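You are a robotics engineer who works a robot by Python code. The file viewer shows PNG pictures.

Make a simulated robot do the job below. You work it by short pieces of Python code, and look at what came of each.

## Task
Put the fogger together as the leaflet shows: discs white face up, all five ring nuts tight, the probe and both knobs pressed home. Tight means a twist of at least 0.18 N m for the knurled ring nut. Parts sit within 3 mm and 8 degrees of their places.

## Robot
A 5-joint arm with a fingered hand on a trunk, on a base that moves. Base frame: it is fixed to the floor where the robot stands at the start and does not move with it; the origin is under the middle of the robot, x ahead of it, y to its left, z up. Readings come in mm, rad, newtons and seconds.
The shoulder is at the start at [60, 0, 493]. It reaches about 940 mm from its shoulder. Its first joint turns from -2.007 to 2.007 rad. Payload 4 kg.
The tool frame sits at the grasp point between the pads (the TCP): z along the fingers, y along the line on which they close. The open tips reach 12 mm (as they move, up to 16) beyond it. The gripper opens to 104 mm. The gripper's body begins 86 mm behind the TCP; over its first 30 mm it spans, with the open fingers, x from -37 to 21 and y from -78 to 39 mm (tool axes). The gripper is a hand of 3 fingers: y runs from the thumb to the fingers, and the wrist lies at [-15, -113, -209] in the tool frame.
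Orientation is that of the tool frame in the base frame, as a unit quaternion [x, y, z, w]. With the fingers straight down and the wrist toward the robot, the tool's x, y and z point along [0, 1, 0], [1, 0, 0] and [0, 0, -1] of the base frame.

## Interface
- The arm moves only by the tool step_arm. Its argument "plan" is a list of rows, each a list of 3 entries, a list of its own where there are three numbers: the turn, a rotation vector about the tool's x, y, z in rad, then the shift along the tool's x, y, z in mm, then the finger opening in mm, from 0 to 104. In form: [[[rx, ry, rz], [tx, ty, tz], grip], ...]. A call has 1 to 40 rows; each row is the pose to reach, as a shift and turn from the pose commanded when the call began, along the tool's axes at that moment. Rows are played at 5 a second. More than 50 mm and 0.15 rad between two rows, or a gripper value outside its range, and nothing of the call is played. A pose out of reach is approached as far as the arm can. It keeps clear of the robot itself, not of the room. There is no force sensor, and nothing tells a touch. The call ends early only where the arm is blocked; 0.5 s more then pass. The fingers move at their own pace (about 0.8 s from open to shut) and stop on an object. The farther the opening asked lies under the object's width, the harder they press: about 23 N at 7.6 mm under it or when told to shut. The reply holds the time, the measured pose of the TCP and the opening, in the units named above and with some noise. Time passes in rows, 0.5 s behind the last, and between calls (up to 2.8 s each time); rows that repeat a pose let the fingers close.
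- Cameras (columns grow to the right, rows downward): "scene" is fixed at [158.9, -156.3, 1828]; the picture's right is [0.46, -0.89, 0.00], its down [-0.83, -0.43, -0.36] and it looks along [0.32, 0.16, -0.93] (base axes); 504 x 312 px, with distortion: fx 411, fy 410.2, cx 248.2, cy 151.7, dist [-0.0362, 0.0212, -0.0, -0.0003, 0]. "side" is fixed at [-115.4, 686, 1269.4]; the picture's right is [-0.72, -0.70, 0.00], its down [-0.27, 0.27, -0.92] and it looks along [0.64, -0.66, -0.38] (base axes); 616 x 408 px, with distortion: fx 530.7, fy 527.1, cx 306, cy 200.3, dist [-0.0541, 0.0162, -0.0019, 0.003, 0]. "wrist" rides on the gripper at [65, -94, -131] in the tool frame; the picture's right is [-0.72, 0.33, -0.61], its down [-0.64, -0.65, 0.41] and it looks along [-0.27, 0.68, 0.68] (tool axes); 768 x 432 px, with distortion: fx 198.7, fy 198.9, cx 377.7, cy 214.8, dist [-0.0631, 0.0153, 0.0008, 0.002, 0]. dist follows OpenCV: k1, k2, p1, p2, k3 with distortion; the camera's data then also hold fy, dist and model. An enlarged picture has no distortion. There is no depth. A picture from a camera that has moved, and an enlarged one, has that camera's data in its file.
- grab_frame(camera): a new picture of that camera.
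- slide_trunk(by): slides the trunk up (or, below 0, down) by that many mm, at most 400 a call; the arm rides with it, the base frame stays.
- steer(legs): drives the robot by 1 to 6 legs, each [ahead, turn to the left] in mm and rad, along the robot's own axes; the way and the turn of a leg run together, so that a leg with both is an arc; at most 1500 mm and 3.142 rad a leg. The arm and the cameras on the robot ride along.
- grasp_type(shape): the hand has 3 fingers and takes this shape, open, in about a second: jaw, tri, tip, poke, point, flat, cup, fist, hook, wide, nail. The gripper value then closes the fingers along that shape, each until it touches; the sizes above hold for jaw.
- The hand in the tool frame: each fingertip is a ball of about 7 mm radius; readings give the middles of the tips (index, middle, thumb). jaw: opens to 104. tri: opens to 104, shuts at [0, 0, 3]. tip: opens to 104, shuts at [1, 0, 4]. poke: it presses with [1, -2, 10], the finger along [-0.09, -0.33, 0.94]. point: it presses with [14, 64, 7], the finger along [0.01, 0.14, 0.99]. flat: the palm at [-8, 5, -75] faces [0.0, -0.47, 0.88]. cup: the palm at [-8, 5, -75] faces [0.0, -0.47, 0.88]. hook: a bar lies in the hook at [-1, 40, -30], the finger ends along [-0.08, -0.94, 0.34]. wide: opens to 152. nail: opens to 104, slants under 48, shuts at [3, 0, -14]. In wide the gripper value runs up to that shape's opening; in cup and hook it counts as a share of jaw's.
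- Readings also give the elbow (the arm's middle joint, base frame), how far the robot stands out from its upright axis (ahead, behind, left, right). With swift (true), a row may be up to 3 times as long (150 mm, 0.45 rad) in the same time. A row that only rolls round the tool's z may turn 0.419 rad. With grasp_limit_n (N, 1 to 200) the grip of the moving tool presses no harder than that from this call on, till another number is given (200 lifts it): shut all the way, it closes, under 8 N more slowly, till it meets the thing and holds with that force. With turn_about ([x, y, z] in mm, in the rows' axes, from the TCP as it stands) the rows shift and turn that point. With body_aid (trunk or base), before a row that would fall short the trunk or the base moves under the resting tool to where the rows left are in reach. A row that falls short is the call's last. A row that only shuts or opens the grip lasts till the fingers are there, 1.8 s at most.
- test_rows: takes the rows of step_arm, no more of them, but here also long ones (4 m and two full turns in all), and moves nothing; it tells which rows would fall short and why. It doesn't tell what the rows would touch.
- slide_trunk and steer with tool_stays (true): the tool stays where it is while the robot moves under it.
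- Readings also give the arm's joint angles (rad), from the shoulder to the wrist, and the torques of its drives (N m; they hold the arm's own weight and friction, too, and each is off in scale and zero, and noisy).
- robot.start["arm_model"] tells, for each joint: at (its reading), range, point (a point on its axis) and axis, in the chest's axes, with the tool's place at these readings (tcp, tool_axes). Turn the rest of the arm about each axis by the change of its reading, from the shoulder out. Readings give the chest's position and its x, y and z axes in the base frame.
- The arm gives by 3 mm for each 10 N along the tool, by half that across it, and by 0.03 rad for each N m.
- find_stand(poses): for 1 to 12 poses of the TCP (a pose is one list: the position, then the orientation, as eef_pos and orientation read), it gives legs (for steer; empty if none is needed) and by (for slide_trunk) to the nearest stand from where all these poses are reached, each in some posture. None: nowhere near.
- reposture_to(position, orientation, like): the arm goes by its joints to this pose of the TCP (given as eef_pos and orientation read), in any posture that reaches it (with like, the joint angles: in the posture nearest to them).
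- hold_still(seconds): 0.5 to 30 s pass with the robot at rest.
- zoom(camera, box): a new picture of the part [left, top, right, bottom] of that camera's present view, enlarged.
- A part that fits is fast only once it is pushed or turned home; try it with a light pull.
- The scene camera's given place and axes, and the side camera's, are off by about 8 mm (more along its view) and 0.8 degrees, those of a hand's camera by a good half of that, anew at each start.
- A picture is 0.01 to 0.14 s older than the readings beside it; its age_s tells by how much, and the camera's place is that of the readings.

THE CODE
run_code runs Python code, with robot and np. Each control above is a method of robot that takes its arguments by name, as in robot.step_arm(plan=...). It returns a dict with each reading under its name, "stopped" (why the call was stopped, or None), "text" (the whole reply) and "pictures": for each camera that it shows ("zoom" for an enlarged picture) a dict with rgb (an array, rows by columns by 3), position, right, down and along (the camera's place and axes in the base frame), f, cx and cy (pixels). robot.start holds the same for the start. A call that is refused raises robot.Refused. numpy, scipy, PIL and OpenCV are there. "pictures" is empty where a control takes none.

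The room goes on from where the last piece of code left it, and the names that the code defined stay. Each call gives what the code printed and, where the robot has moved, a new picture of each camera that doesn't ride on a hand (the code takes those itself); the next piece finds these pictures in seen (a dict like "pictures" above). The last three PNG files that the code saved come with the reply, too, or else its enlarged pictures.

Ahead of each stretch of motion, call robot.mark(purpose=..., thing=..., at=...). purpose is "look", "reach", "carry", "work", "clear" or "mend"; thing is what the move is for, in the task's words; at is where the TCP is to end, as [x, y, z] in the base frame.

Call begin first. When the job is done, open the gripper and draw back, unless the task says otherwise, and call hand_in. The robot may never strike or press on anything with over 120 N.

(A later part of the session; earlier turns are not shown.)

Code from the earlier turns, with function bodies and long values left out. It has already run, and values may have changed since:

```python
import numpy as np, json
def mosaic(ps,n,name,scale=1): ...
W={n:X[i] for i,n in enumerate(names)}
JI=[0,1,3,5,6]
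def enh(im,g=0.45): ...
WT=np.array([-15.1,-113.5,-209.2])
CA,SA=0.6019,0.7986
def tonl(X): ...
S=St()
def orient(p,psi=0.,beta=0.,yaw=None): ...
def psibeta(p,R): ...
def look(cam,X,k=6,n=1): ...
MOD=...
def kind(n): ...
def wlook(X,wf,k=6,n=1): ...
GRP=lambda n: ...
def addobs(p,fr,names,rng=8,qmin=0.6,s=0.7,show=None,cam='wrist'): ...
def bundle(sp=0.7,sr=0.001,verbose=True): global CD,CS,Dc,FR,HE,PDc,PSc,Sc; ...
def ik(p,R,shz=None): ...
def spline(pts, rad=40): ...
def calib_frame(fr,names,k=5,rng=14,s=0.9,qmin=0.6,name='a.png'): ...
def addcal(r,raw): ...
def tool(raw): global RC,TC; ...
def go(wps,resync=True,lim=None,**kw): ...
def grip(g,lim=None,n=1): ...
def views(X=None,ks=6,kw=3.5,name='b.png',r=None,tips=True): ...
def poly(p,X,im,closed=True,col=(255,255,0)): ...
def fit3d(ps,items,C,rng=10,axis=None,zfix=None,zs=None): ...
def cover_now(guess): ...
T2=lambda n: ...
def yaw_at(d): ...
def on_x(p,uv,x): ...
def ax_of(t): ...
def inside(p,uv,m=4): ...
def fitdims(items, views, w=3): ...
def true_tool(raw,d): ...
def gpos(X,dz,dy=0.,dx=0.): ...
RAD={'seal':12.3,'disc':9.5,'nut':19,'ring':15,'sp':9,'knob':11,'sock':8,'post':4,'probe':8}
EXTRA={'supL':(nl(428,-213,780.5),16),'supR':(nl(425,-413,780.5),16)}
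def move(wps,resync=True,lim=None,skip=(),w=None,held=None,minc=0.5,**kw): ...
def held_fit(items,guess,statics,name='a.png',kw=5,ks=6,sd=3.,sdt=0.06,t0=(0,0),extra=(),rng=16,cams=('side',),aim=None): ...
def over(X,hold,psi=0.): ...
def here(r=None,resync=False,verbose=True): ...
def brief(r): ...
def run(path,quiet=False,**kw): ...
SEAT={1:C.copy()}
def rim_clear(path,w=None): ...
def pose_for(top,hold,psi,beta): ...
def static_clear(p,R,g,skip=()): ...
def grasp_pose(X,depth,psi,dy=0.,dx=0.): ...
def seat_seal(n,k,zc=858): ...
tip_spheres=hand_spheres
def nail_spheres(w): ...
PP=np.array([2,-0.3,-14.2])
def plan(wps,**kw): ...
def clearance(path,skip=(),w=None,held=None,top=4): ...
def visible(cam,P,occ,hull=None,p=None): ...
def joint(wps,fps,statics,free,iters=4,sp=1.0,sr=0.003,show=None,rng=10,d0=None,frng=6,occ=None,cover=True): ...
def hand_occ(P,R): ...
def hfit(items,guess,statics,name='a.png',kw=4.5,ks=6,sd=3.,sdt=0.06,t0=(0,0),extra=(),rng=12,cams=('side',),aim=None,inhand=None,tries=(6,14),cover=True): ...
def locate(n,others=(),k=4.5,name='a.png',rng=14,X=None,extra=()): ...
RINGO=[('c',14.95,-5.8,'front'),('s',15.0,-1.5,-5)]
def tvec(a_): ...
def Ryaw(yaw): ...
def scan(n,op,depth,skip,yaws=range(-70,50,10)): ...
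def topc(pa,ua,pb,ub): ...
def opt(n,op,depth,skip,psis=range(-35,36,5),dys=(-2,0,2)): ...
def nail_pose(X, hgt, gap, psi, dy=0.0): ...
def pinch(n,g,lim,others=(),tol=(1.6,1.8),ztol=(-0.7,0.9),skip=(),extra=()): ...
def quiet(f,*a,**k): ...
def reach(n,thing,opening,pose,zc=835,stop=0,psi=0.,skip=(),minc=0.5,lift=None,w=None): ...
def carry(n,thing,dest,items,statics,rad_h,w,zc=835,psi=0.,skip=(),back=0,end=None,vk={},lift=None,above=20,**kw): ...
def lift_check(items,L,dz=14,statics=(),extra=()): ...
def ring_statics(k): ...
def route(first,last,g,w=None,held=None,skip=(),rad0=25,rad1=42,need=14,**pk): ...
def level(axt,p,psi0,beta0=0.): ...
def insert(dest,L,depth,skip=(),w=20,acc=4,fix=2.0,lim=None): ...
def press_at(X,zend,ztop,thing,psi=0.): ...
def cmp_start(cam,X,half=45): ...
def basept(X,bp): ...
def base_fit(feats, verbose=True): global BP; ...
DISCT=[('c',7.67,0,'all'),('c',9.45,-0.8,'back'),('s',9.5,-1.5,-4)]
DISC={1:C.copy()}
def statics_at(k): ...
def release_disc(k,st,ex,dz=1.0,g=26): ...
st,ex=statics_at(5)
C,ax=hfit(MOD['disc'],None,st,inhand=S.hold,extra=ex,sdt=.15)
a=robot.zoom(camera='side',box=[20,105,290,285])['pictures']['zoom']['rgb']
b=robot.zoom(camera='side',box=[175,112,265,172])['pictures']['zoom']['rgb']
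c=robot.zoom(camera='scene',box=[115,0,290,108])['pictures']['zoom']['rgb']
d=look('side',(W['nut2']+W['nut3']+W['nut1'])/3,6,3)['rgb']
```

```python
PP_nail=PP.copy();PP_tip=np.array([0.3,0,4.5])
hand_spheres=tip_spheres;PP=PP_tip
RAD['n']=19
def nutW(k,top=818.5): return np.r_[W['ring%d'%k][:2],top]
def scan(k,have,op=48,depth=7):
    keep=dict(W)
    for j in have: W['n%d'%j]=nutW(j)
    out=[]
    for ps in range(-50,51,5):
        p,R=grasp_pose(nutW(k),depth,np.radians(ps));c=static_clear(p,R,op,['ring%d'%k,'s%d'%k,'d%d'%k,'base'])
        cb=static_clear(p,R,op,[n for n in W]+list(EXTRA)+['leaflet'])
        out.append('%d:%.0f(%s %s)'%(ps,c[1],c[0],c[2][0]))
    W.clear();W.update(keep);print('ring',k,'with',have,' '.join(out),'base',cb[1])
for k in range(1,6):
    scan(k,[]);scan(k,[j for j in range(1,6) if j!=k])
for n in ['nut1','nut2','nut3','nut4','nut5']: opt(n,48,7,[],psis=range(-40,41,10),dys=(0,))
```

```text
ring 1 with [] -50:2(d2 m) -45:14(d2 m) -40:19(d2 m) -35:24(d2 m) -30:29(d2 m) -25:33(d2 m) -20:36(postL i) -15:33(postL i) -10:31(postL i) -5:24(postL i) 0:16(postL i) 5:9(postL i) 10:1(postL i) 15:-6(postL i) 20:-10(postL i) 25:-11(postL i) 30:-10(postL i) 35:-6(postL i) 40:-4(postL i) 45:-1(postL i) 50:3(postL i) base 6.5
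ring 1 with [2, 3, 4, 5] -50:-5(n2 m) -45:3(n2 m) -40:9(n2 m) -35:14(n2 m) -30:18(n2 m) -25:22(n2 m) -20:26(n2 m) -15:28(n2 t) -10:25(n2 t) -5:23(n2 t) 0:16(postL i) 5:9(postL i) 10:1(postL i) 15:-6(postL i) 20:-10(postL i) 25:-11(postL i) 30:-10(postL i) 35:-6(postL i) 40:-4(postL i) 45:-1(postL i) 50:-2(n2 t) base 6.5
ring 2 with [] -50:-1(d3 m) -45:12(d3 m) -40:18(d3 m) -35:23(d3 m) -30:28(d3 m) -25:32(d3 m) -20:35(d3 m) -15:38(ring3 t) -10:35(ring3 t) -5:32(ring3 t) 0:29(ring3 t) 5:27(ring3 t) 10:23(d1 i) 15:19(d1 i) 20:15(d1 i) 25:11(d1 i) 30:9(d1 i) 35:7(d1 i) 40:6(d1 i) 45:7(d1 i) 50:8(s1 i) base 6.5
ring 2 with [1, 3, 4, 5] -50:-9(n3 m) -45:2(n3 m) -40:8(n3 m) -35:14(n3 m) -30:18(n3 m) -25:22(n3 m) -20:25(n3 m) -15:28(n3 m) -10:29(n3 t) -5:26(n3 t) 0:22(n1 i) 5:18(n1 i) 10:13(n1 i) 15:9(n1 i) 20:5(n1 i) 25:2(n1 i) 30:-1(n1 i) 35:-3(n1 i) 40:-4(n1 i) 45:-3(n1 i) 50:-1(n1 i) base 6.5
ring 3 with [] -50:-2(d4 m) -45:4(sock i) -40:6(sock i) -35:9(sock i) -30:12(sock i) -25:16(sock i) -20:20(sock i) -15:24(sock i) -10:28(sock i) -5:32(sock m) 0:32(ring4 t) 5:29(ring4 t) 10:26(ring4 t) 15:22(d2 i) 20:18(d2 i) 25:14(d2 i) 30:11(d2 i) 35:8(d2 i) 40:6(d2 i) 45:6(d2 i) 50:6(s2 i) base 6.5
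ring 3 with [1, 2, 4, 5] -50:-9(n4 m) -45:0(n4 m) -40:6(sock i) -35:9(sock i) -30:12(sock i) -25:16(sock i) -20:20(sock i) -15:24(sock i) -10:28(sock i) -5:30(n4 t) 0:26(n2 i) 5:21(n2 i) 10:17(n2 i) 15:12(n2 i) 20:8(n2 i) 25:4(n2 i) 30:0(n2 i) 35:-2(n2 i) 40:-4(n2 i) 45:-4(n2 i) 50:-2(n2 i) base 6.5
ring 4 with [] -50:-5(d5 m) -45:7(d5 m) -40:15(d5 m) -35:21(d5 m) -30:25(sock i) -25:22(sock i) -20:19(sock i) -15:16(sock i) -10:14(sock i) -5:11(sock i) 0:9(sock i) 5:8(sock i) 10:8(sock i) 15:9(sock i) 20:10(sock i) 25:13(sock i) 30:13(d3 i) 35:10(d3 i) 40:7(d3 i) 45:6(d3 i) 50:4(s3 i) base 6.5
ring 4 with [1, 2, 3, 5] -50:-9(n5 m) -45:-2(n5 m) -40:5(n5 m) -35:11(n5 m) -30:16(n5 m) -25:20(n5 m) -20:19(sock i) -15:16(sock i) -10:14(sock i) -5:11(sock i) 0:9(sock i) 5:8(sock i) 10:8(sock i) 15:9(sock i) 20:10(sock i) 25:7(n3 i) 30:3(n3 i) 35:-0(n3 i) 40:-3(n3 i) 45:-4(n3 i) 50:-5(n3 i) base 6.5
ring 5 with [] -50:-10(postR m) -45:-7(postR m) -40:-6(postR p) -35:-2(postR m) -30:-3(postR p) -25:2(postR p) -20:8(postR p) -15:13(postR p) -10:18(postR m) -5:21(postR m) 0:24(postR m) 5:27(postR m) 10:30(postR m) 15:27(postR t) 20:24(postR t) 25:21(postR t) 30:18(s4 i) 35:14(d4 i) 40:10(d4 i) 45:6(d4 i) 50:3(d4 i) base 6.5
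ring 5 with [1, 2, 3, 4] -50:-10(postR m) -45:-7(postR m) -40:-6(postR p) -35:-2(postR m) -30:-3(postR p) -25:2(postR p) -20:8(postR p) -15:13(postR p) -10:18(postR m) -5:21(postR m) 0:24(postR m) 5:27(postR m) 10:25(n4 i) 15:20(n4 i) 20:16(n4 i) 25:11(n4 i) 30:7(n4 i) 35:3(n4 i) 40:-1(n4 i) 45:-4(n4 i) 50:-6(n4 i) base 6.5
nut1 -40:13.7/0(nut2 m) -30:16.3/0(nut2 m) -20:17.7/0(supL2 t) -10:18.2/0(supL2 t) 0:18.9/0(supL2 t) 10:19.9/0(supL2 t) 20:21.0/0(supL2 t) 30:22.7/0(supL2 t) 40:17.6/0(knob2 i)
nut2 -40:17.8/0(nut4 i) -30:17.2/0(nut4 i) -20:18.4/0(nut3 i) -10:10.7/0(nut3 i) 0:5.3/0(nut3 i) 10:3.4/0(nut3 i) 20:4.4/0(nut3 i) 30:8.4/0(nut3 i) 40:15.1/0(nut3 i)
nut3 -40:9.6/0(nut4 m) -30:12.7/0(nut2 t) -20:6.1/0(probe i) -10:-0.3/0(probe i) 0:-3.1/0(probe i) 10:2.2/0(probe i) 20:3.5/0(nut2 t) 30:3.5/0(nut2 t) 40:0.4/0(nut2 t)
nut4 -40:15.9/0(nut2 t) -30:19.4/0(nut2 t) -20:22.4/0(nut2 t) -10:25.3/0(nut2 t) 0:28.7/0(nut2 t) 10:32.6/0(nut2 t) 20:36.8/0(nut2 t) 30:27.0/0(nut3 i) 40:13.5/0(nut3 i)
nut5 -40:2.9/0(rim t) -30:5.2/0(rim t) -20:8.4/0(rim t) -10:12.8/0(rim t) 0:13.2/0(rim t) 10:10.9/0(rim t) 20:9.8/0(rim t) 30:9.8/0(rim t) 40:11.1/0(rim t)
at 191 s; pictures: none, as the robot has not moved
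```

```python
ps=np.radians(35)
pose=grasp_pose(W['nut1'],7,ps)
hand_spheres=nail_spheres
robot.mark(purpose='reach',thing='ring nut',at=pose[0].tolist())
ps0,b0=psibeta(S.P,S.R)
up=S.P.copy();up[2]=835;ab=pose[0].copy();ab[2]=845
wps,rad=route([(up,ps0,b0*.7,S.grip)],[(ab,ps,0,S.grip)],S.grip,skip=('s5','d5','ring5'),acc=11)
print([tonl(w[0]) for w in wps])
r=move(wps,resync=False,skip=('s5','d5','ring5','floor'),rad=rad,acc=11)
hand_spheres=tip_spheres
print(static_clear(S.P,S.R,104))
r=robot.grasp_type(shape='tip');S.grip=104;S.r=r;brief(r)
S.tgt=pose[0];S.psi=ps
r=move([(S.tgt+[0,0,20],ps,0,50)],resync=False,skip=('nut1','floor'),acc=7)
P,R=locate('nut1',['knob2','knob1','nut2'],extra=[W['knob2']])
```

```text
[array([433.88,  18.57, 835.  ]), array([445.54, -25.  , 930.  ]), array([ 498.02, -221.05,  845.  ])]
  clearance [('base', (12.1, 'index', 0)), ('postR', (15.9, 'thumb', 3)), ('ring4', (35.4, 'index', 0)), ('s4', (37.1, 'index', 0))]
t 194.1 stop None w 26.1 tips [1.3, 20.2, -14.2] [2.5, -20.9, -15.3] q [1.365, 0.197, 2.032, 0.089, -0.801] tq [-0.06, -7.94, -10.12, -0.49, 0.02] z 892.7
  read nl [ 500.32 -223.65  844.93] dP(nl) [ 2.31 -2.6  -0.07] dR(nl mrad) [ 0.67  1.14 -4.42]
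('knob1', 57.2, 'index', np.float64(80.6))
t 195.0 stop None w 91.0 tips [0.8, 56.9, 2.8] [0.8, -57.1, 3.7] q [1.365, 0.197, 2.032, 0.091, -0.801] tq [-0.23, -8.24, -9.87, -0.5, 0.04] z 892.7
  clearance [('knob2', (34.5, 'index', 4)), ('supL2', (35.8, 'thumb', 4)), ('supL1', (39.3, 'thumb', 4)), ('knob1', (41.4, 'index', 4))]
t 196.8 stop None w 53.2 tips [1.3, 32.4, 4.3] [-0.3, -35.0, 2.4] q [1.363, 0.272, 2.075, -0.031, -0.801] tq [-0.27, -8.92, -9.07, -0.48, 0.03] z 892.7
  read nl [ 500.31 -222.43  801.8 ] dP(nl) [ 2.29 -1.38  0.77] dR(nl mrad) [ 0.3   1.84 -4.82]
  seen: tool-cmd [ 1.1  -1.44  0.01] nut1 in tool [ 8.62 -0.36 14.64] [0.75, 0.85, 0.76]
at 197 s; pictures: scene, side, a.png
```

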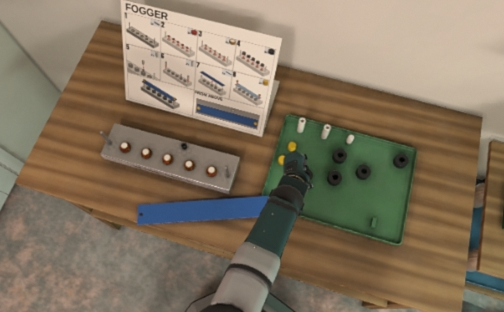

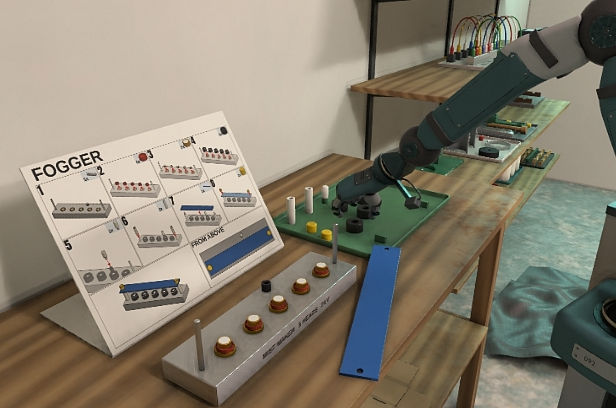

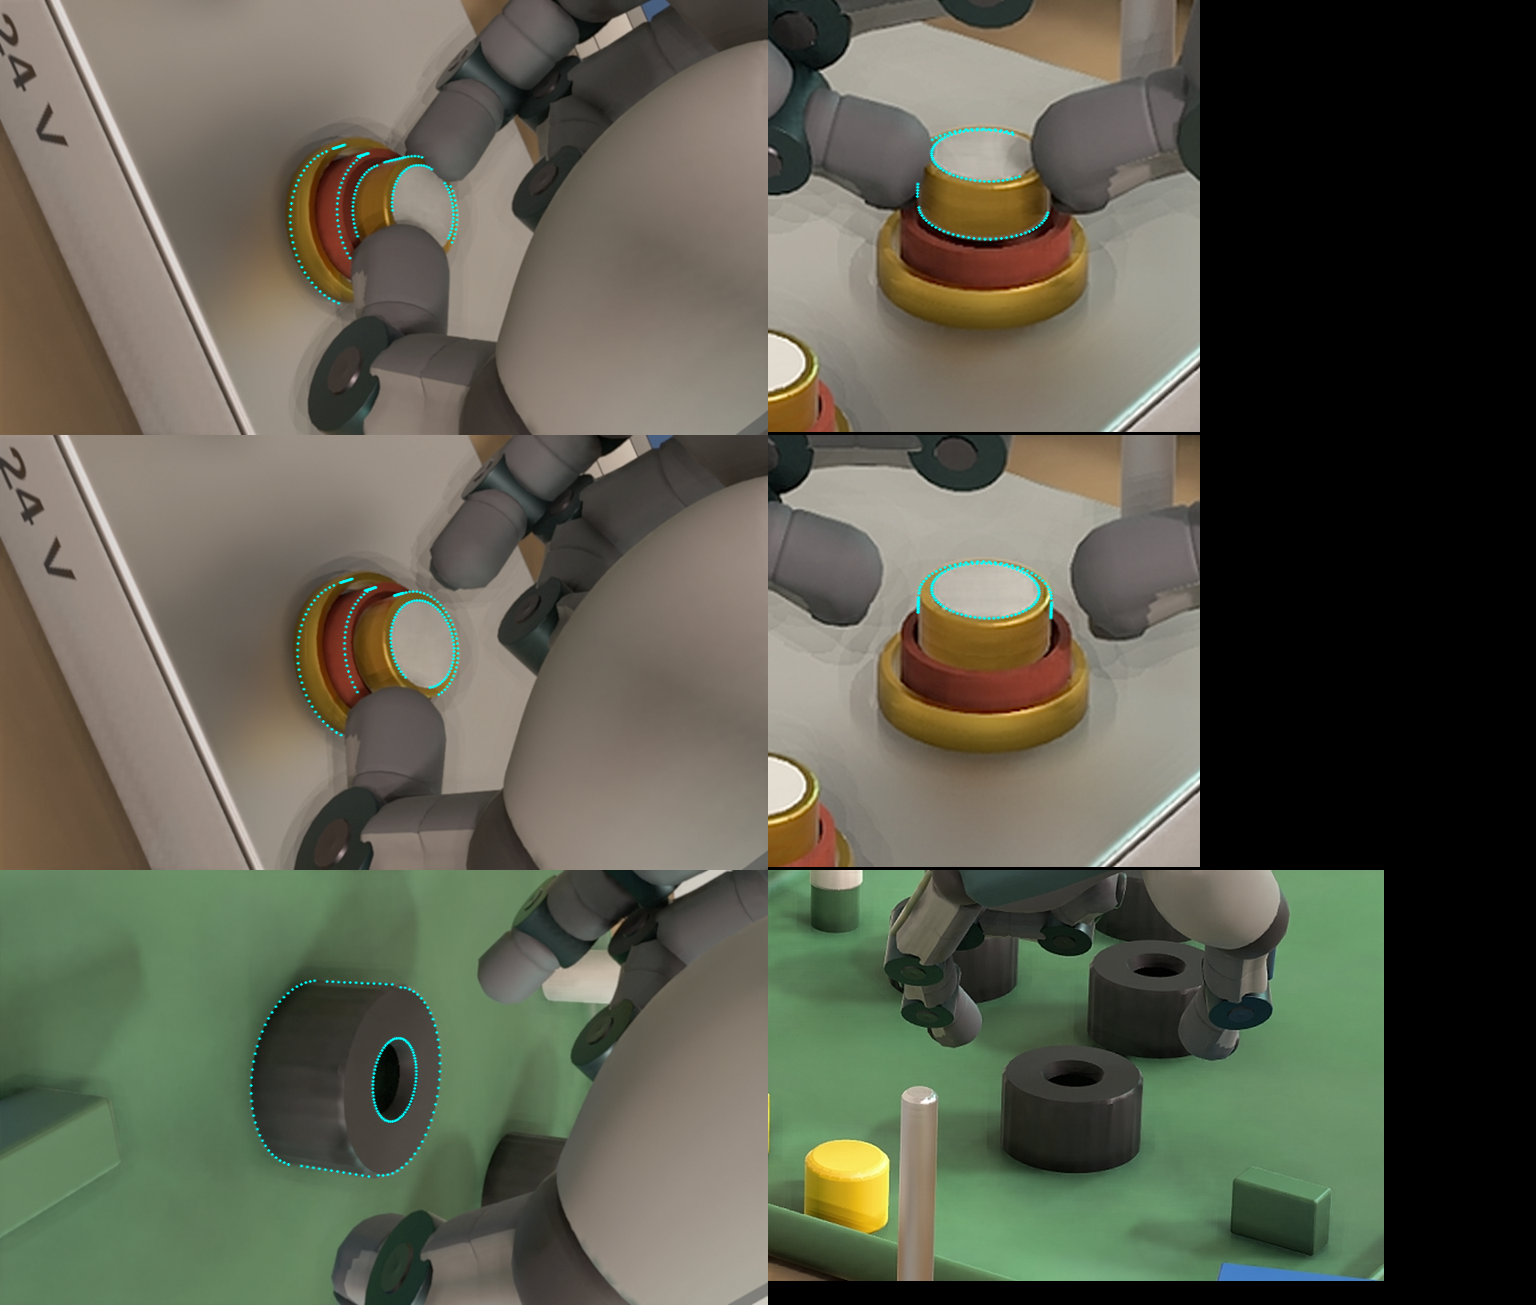

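```python
r=pinch('nut1',0,8,['knob2','knob1','nut2'],extra=[W['knob2']])
st=[(MOD[kind(m)],W[m]) for m in ['knob2','knob1','nut2']]
hfit(MOD['nut'],W['nut1'],st,sd=2,extra=[W['knob2']],kw=4)
```

```text
seen: tool-cmd [ 1.09 -1.44  0.01] nut1 in tool [ 8.62 -0.36 14.64] [0.75, 0.86, 0.77]
  clearance [('knob2', (22.7, 'index', 3)), ('supL2', (23.6, 'thumb', 3)), ('supL1', (28.3, 'thumb', 3)), ('supL0', (33.7, 'thumb', 3))]
t 197.9 stop None w 50.2 tips [-0.7, 31.6, 3.8] [-0.1, -32.6, 2.6] q [1.361, 0.309, 2.1, -0.089, -0.799] tq [-0.5, -8.87, -8.6, -0.57, 0.04] z 892.7
  read nl [ 497.13 -222.14  780.18] dP(nl) [-0.88 -1.09 -0.85] dR(nl mrad) [ 0.79  1.89 -3.56]
  seen: tool-cmd [-1.09  0.02 -0.77] nut1 in tool [-4.23  0.98 -1.85] [0.7, 0.69, 0.62]
t 199.4 stop None w 30.9 tips [-0.1, 22.4, 4.0] [0.2, -24.9, 2.7] q [1.361, 0.307, 2.1, -0.089, -0.799] tq [-0.23, -8.81, -9.01, -0.54, 0.03] z 892.7
  read nl [ 497.26 -222.1   780.45] dP(nl) [ 0.33 -1.07  0.19] dR(nl mrad) [ 0.81  1.62 -3.47]
  part nl [ 497.27 -223.25  784.85] tilt [0.08 0.34] in tool [-3.72 -2.01 -2.78] tool-cmd [1.35 0.21 0.27] {(0, 3): 0.83, (1, 0): 0.77, (1, 1): 0.68, (2, 3): 0.93}
at 199 s; pictures: scene, side, a.png
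```

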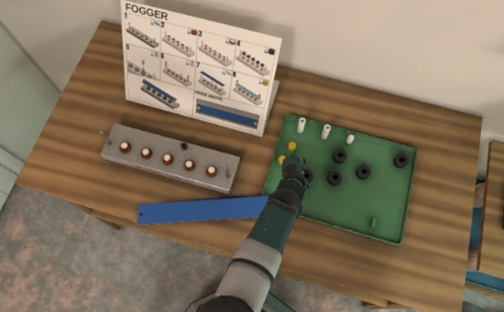

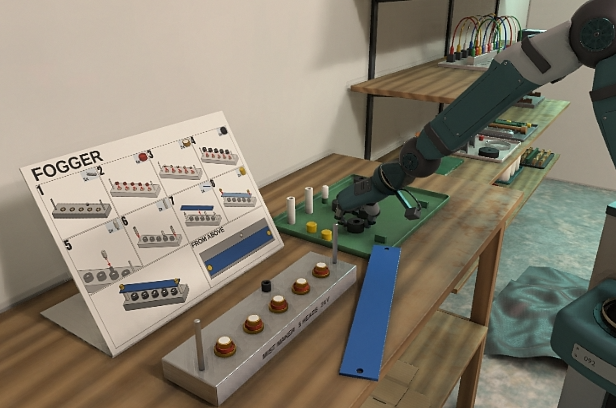

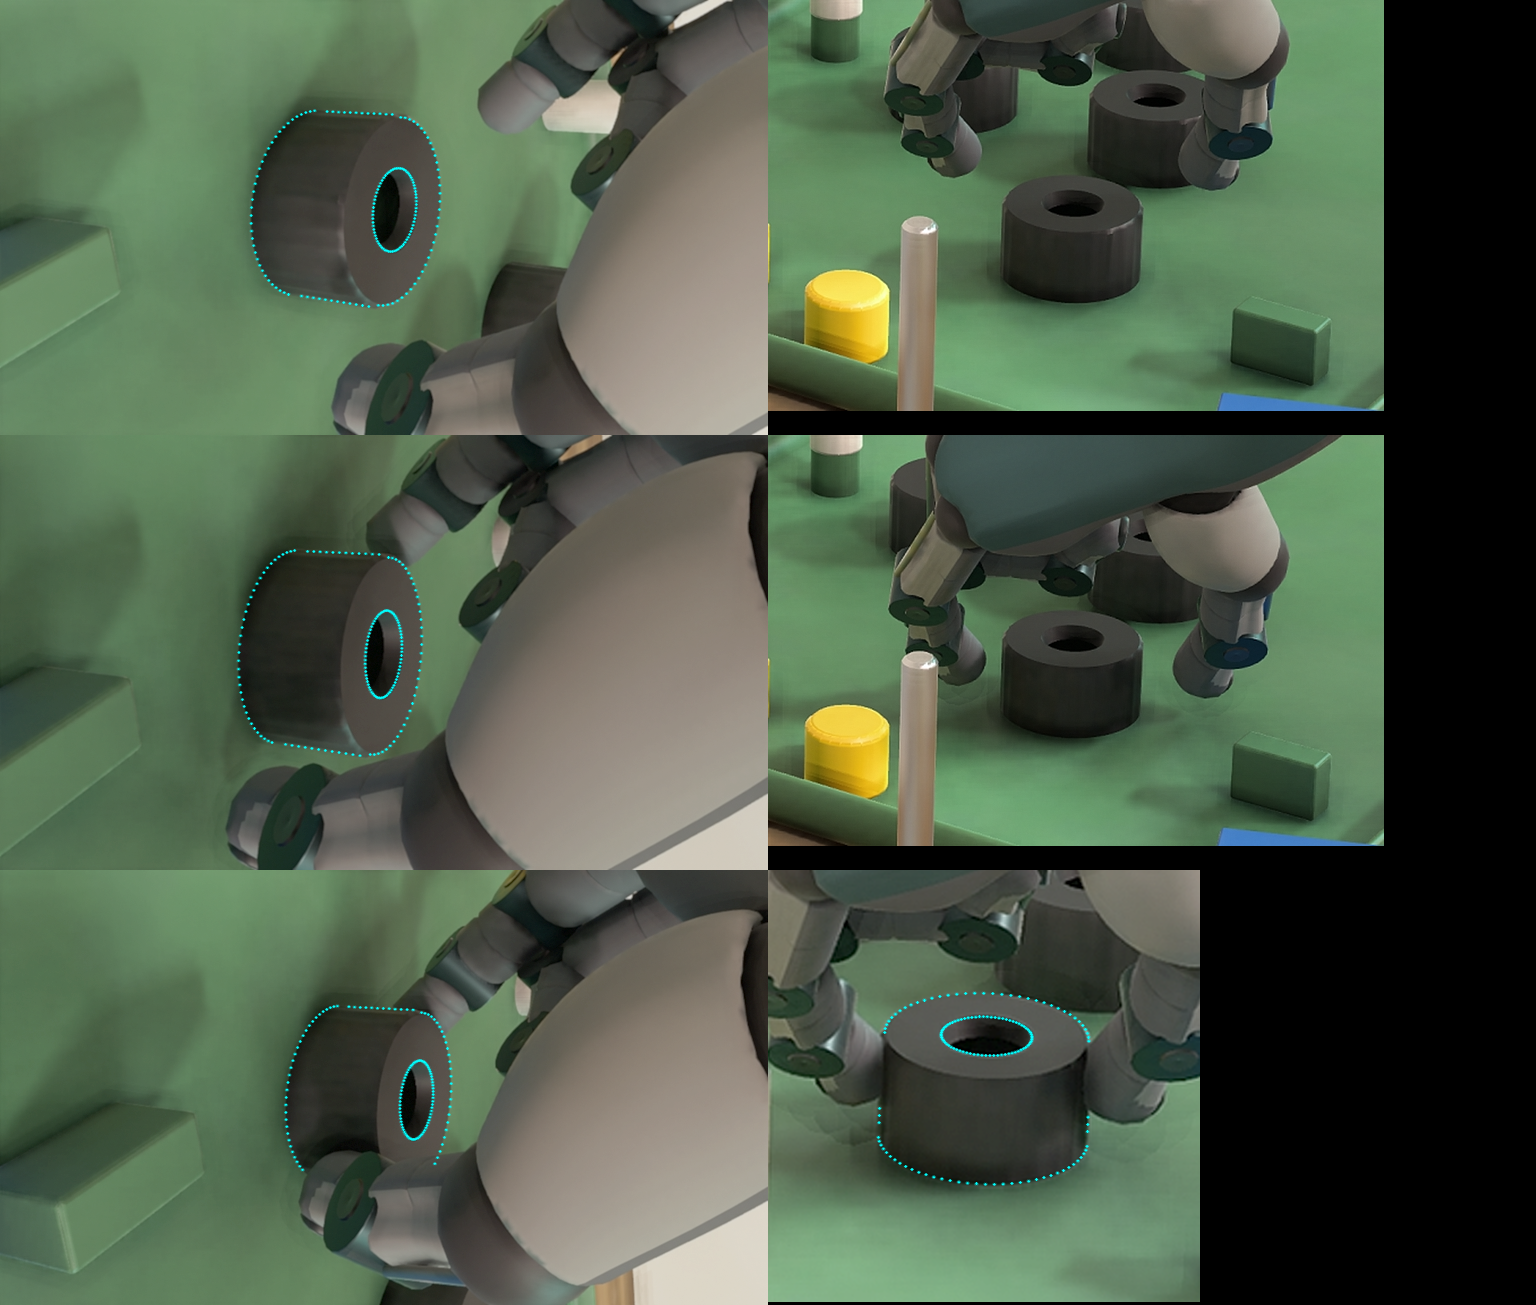

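```python
HN=20.3
robot.mark(purpose='carry',thing='ring nut',at=(W['ring5']+[0,0,12]).tolist())
lift_check(MOD['nut'],HN,statics=st,extra=[W['knob2']])
def nstat(k):
    st=[(RINGO,W['ring%d'%k])];ex=[]
    if k>1: st+=[(RINGO,W['ring%d'%(k-1)]),(DISCT,DISC[k-1])];ex=[W['ring%d'%(k-1)]]
    return st,ex
st,ex=nstat(5)
dest=np.r_[W['ring5'][:2],814.7+4+HN]
C,ax=carry('nut1','ring nut',dest,MOD['nut'],st,(19,HN),33,zc=850,psi=ps,skip=('s5','ring5'),extra=ex,end=20,above=12,kw=4)
print(tonl(W['ring5']))
```

```text
t 200.4 stop None w 31.0 tips [-0.1, 22.4, 4.0] [0.2, -24.9, 2.7] q [1.361, 0.279, 2.089, -0.051, -0.799] tq [-0.29, -8.73, -9.3, -0.5, 0.03] z 892.7
  part nl [ 497.42 -223.28  799.1 ] tilt [0.12 0.55] in tool [-3.97 -2.02 -2.88] tool-cmd [0.76 0.22 0.17] {(0, 3): 0.86, (1, 0): 0.84, (1, 1): 0.81, (2, 3): 0.98}
  clearance [('d5', (9.4, 'held', 12)), ('postR', (11.4, 'thumb', 10)), ('base', (20.9, 'held', 12)), ('d4', (25.5, 'index', 12))]
t 203.5 stop None w 32.6 tips [-0.1, 22.4, 4.0] [0.2, -24.9, 2.7] q [0.883, 0.08, 2.217, 0.019, -0.806] tq [-0.68, -6.54, -9.89, -0.56, 0.05] z 892.7
  read nl [430.85  23.19 835.86] dP(nl) [-0.74 -0.84  1.4 ] dR(nl mrad) [-2.86 -1.7  -0.37]
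  part nl [431.67  20.86 839.47] tilt [-0.14  0.76] in tool [-4.18 -1.99 -2.52] tool-cmd [-0.58 -0.29  0.65] {(0, 0): 0.9, (0, 3): 0.85, (1, 1): 0.87, (1, 2): 0.33, (2, 3): 0.85}
[431.94  21.31 802.97]
at 203 s; pictures: scene, side, a.png
```

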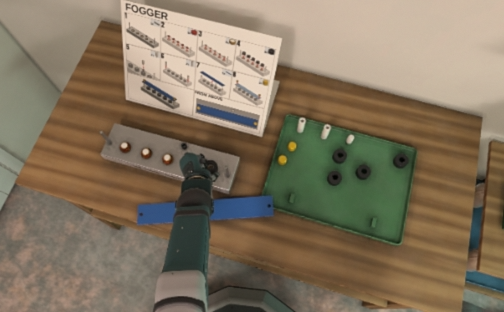

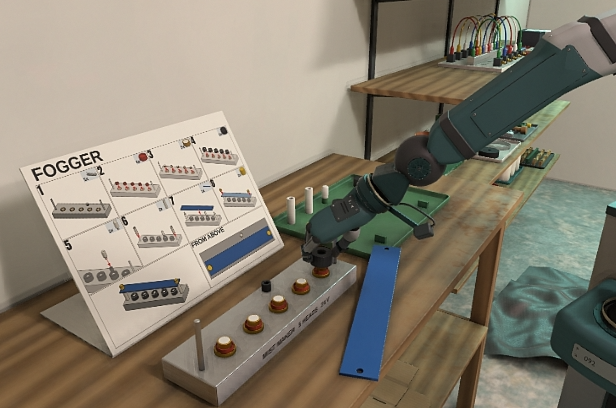

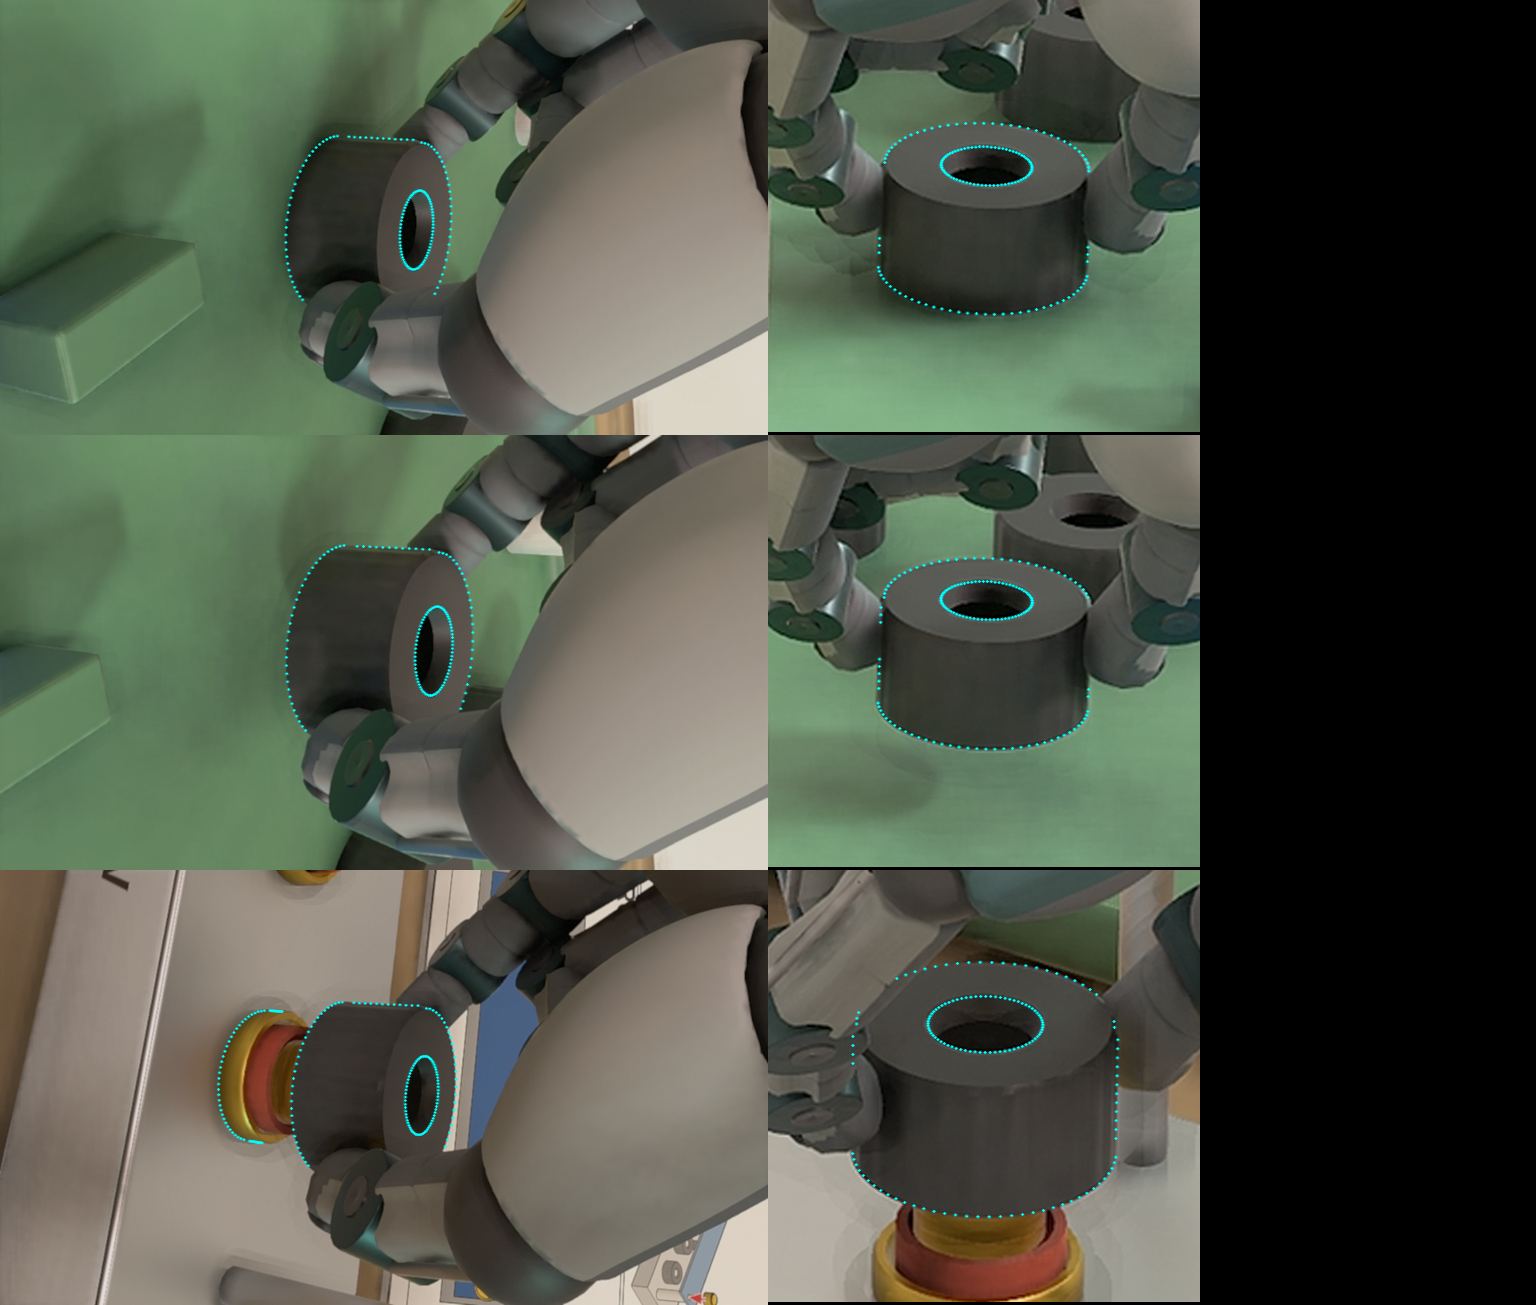

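```python
S.vz=12
r=insert(np.r_[W['ring5'][:2],804.3],HN,0,skip=('s5','ring5','d5'),w=33,fix=1.5)
C,ax=hfit(MOD['nut'],None,st,inhand=S.hold,extra=ex,kw=4);print(tonl(C-HN*ax-W['ring5']))
```

```text
clearance [('base', (11.2, 'thumb', 3)), ('d4', (16.3, 'index', 3)), ('s4', (17.8, 'index', 3)), ('postR', (18.7, 'thumb', 0))]
t 204.5 stop None w 32.6 tips [-0.1, 22.4, 4.0] [0.2, -24.9, 2.7] q [0.883, 0.113, 2.229, -0.024, -0.805] tq [-0.52, -6.88, -9.07, -0.59, 0.04] z 892.7
  read nl [432.3   23.47 820.52] dP(nl) [ 1.08 -1.    0.28] dR(nl mrad) [-1.72 -0.53 -0.21]
  part nl [432.12  22.88 825.16] tilt [-0.08  0.57] in tool [-3.98 -2.35 -3.02] tool-cmd [0.78 1.34 0.24] {(0, 0): 0.28, (0, 3): 0.89, (1, 1): 0.2, (1, 2): 0.87, (2, 3): 0.83}
[0.21 1.37 1.9 ]
at 205 s; pictures: scene, side, a.png
```

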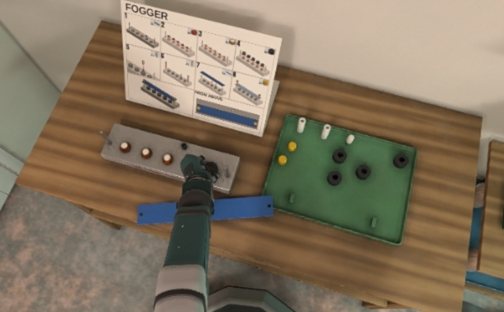

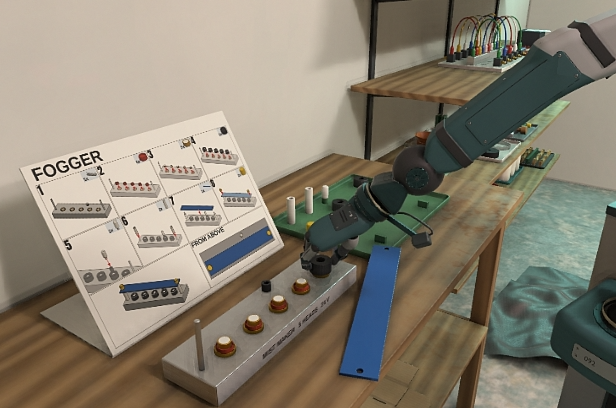

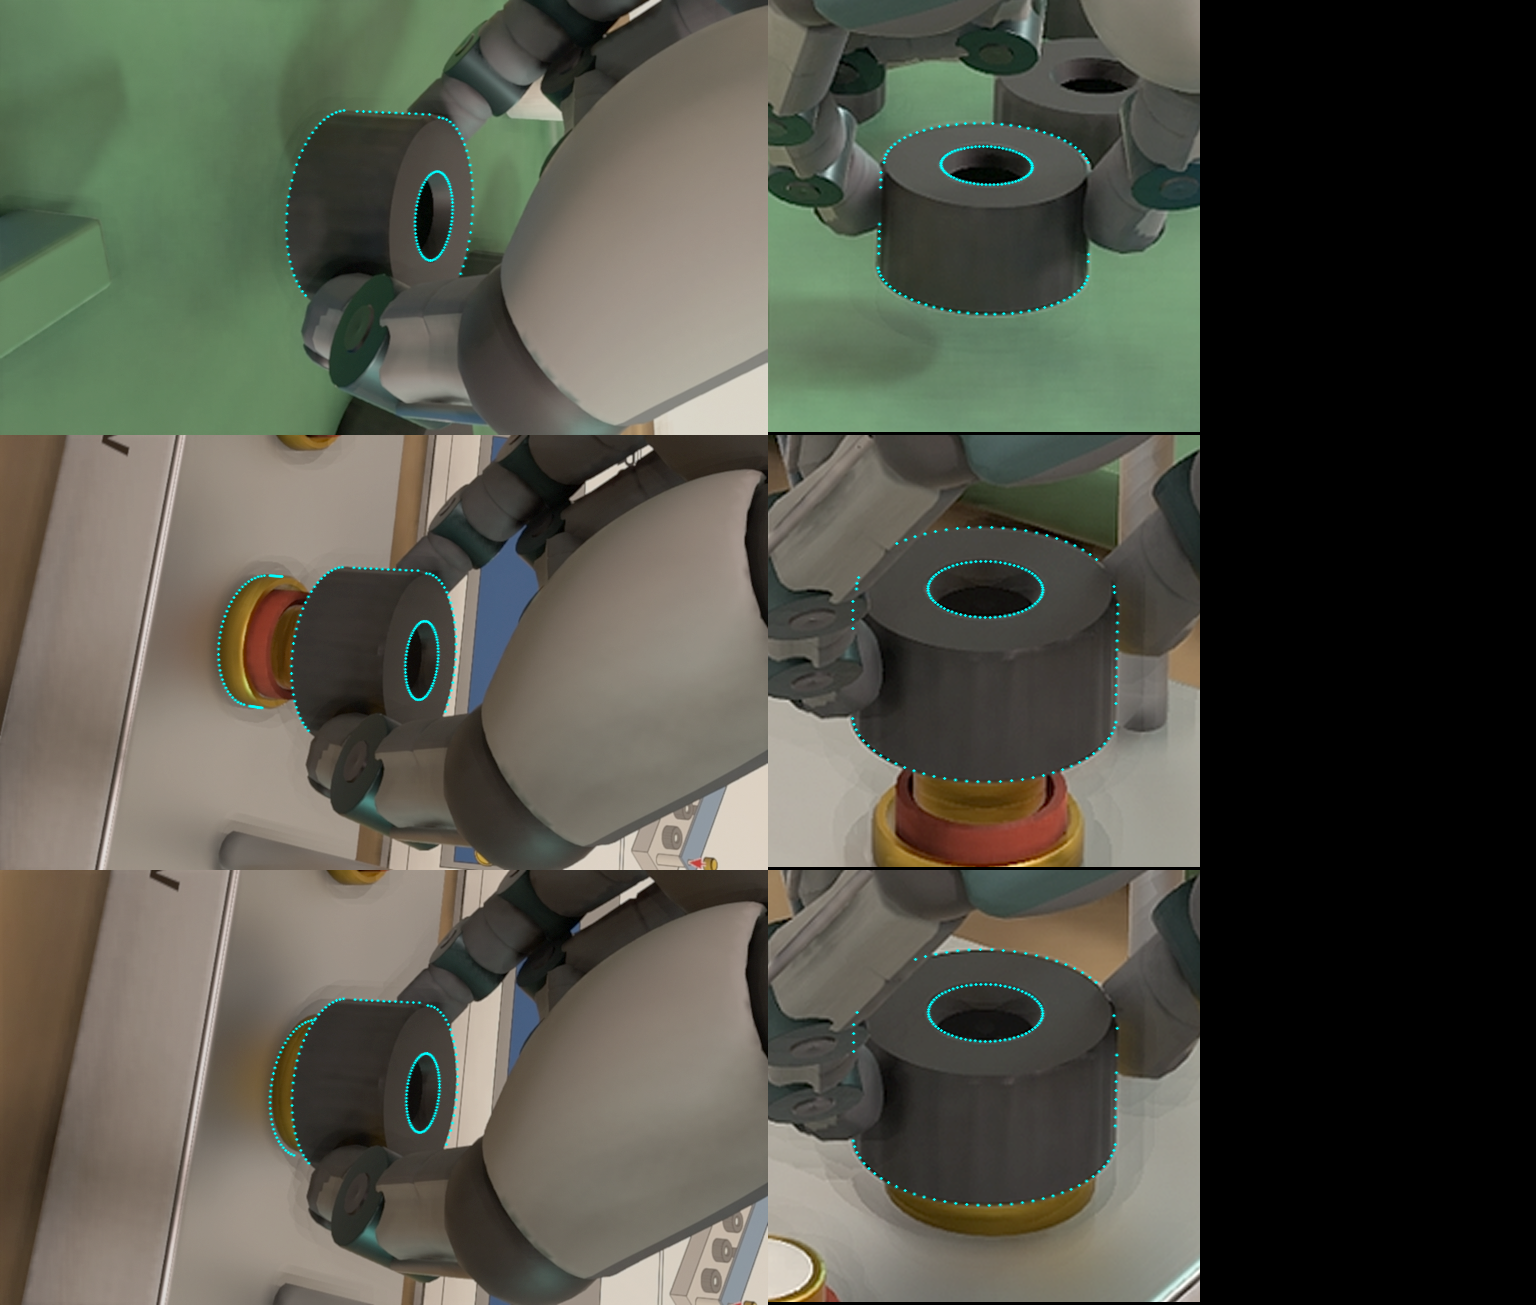

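```python
e=W['ring5']-(C-HN*ax);e[2]=0
r=run([(S.P+e+[0,0,-0.8],orient(S.P+e,S.psi),0),(S.P+e+[0,0,-3.2],orient(S.P+e,S.psi),0)]);here(r)
C,ax=hfit(MOD['nut'],None,st,inhand=S.hold,extra=ex,kw=4);print(tonl(C-HN*ax-W['ring5']))
```

```text
t 205.3 stop None w 32.6 tips [-0.1, 22.4, 4.0] [0.2, -24.9, 2.7] q [0.883, 0.117, 2.234, -0.035, -0.806] tq [0.31, -7.17, -8.84, -0.58, 0.0] z 892.7
  read nl [431.48  23.72 818.08] dP(nl) [0.47 0.62 1.04] dR(nl mrad) [-1.98 -2.59  1.42]
  part nl [431.15  22.61 821.92] tilt [0.1  0.11] in tool [-3.34 -2.6  -3.59] tool-cmd [0.87 2.17 0.07] {(0, 0): 0.38, (0, 3): 0.83, (1, 1): 0.22, (1, 2): 0.85, (2, 3): 0.83}
[-0.82  1.25 -1.34]
at 205 s; pictures: scene, side, a.png
```

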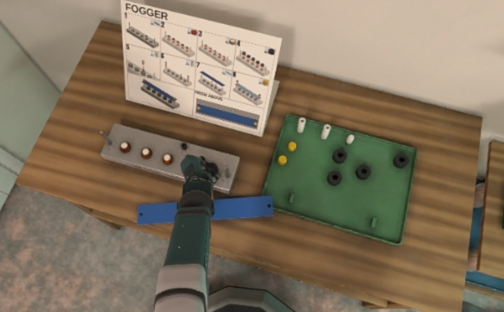

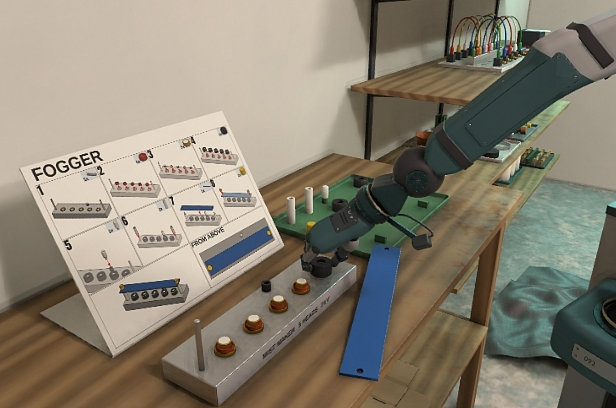

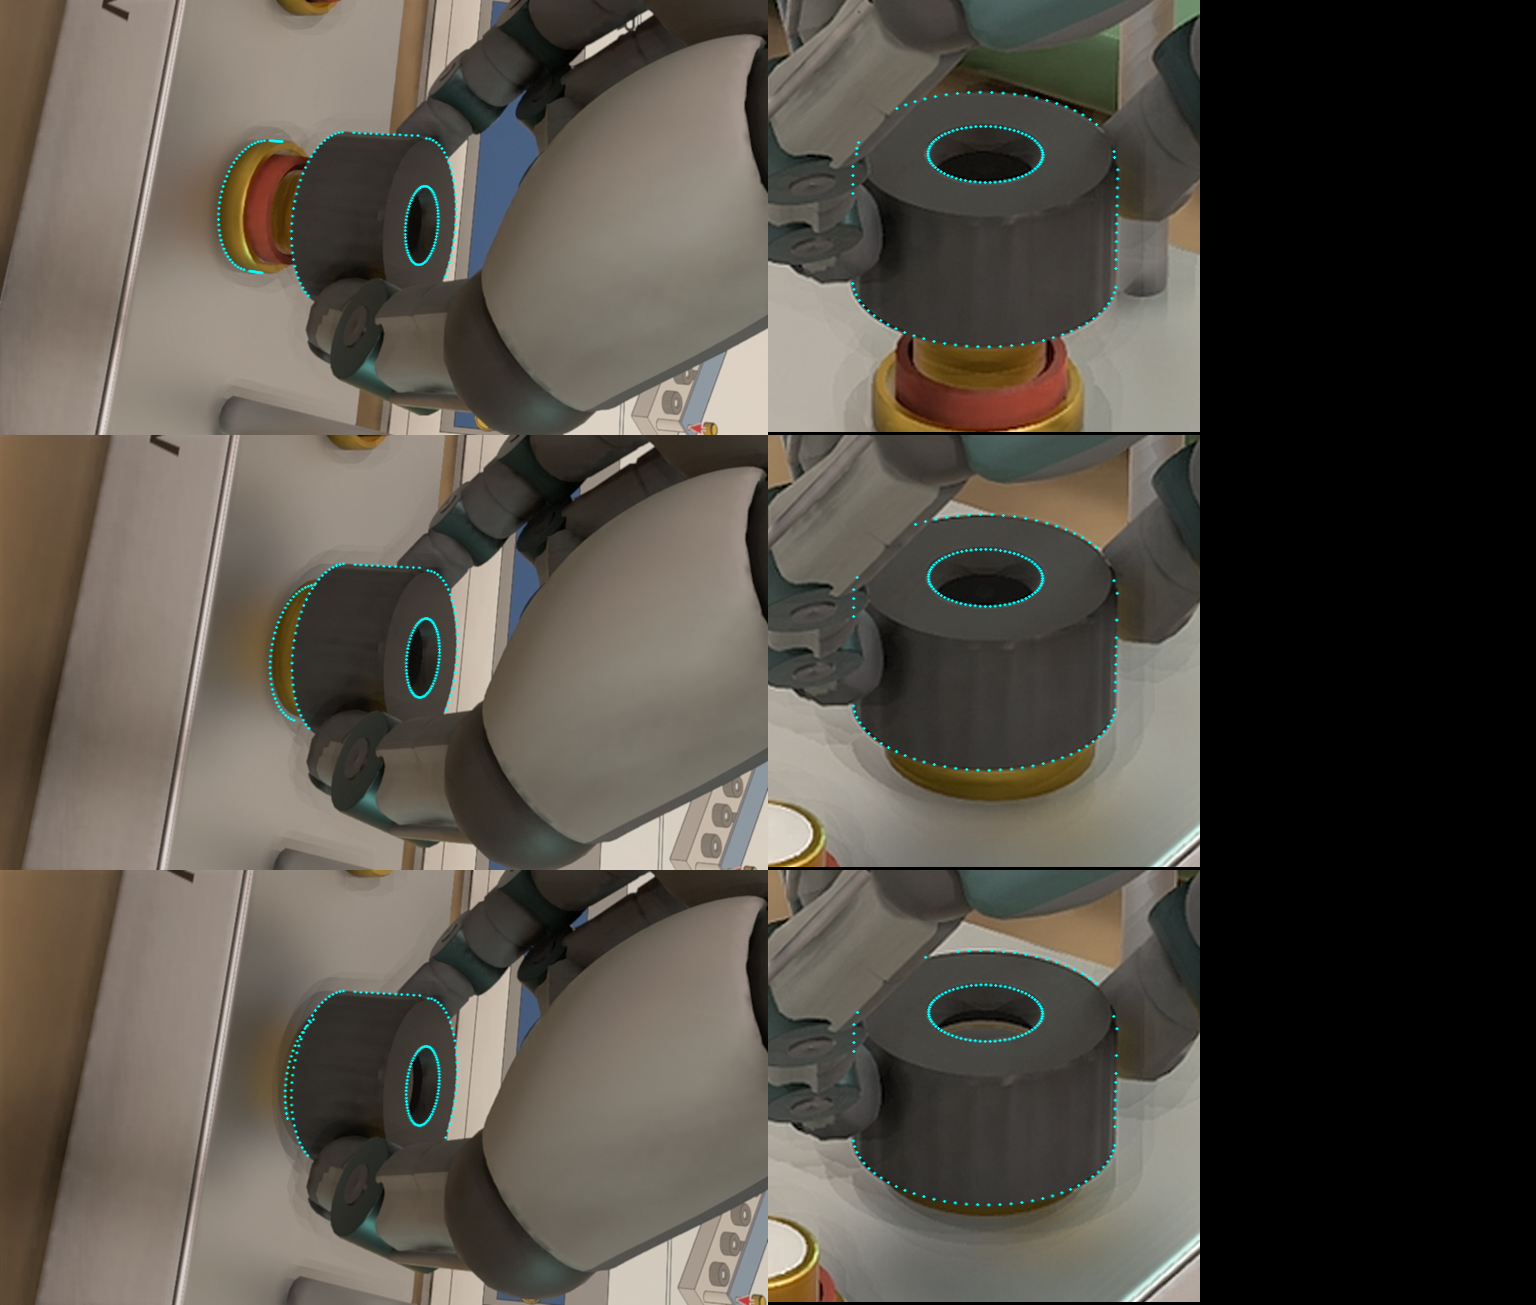

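```python
st=[(RINGO,W['ring4']),(DISCT,DISC[4]),(MOD['post'],W['postR'])];ex=[W['ring4'],W['postR']-[0,0,60]]
C,ax=hfit(MOD['nut'],None,st,inhand=S.hold,extra=ex,kw=4,cams=('side','scene'));print(tonl(C-HN*ax-W['ring5']))
mosaic(S.sh_,2,'b.png')
```

```text
part nl [432.02  21.33 821.23] tilt [-0.07 -0.22] in tool [-3.77 -2.01 -2.52] tool-cmd [0.64 0.95 0.06] {(0, 3): 0.67, (1, 0): 0.77, (1, 1): 0.33, (2, 2): 0.96, (3, 3): 0.76, (4, 3): 0.8}
[ 0.1   0.1  -2.03]
at 205 s; pictures: a.png, b.png
```

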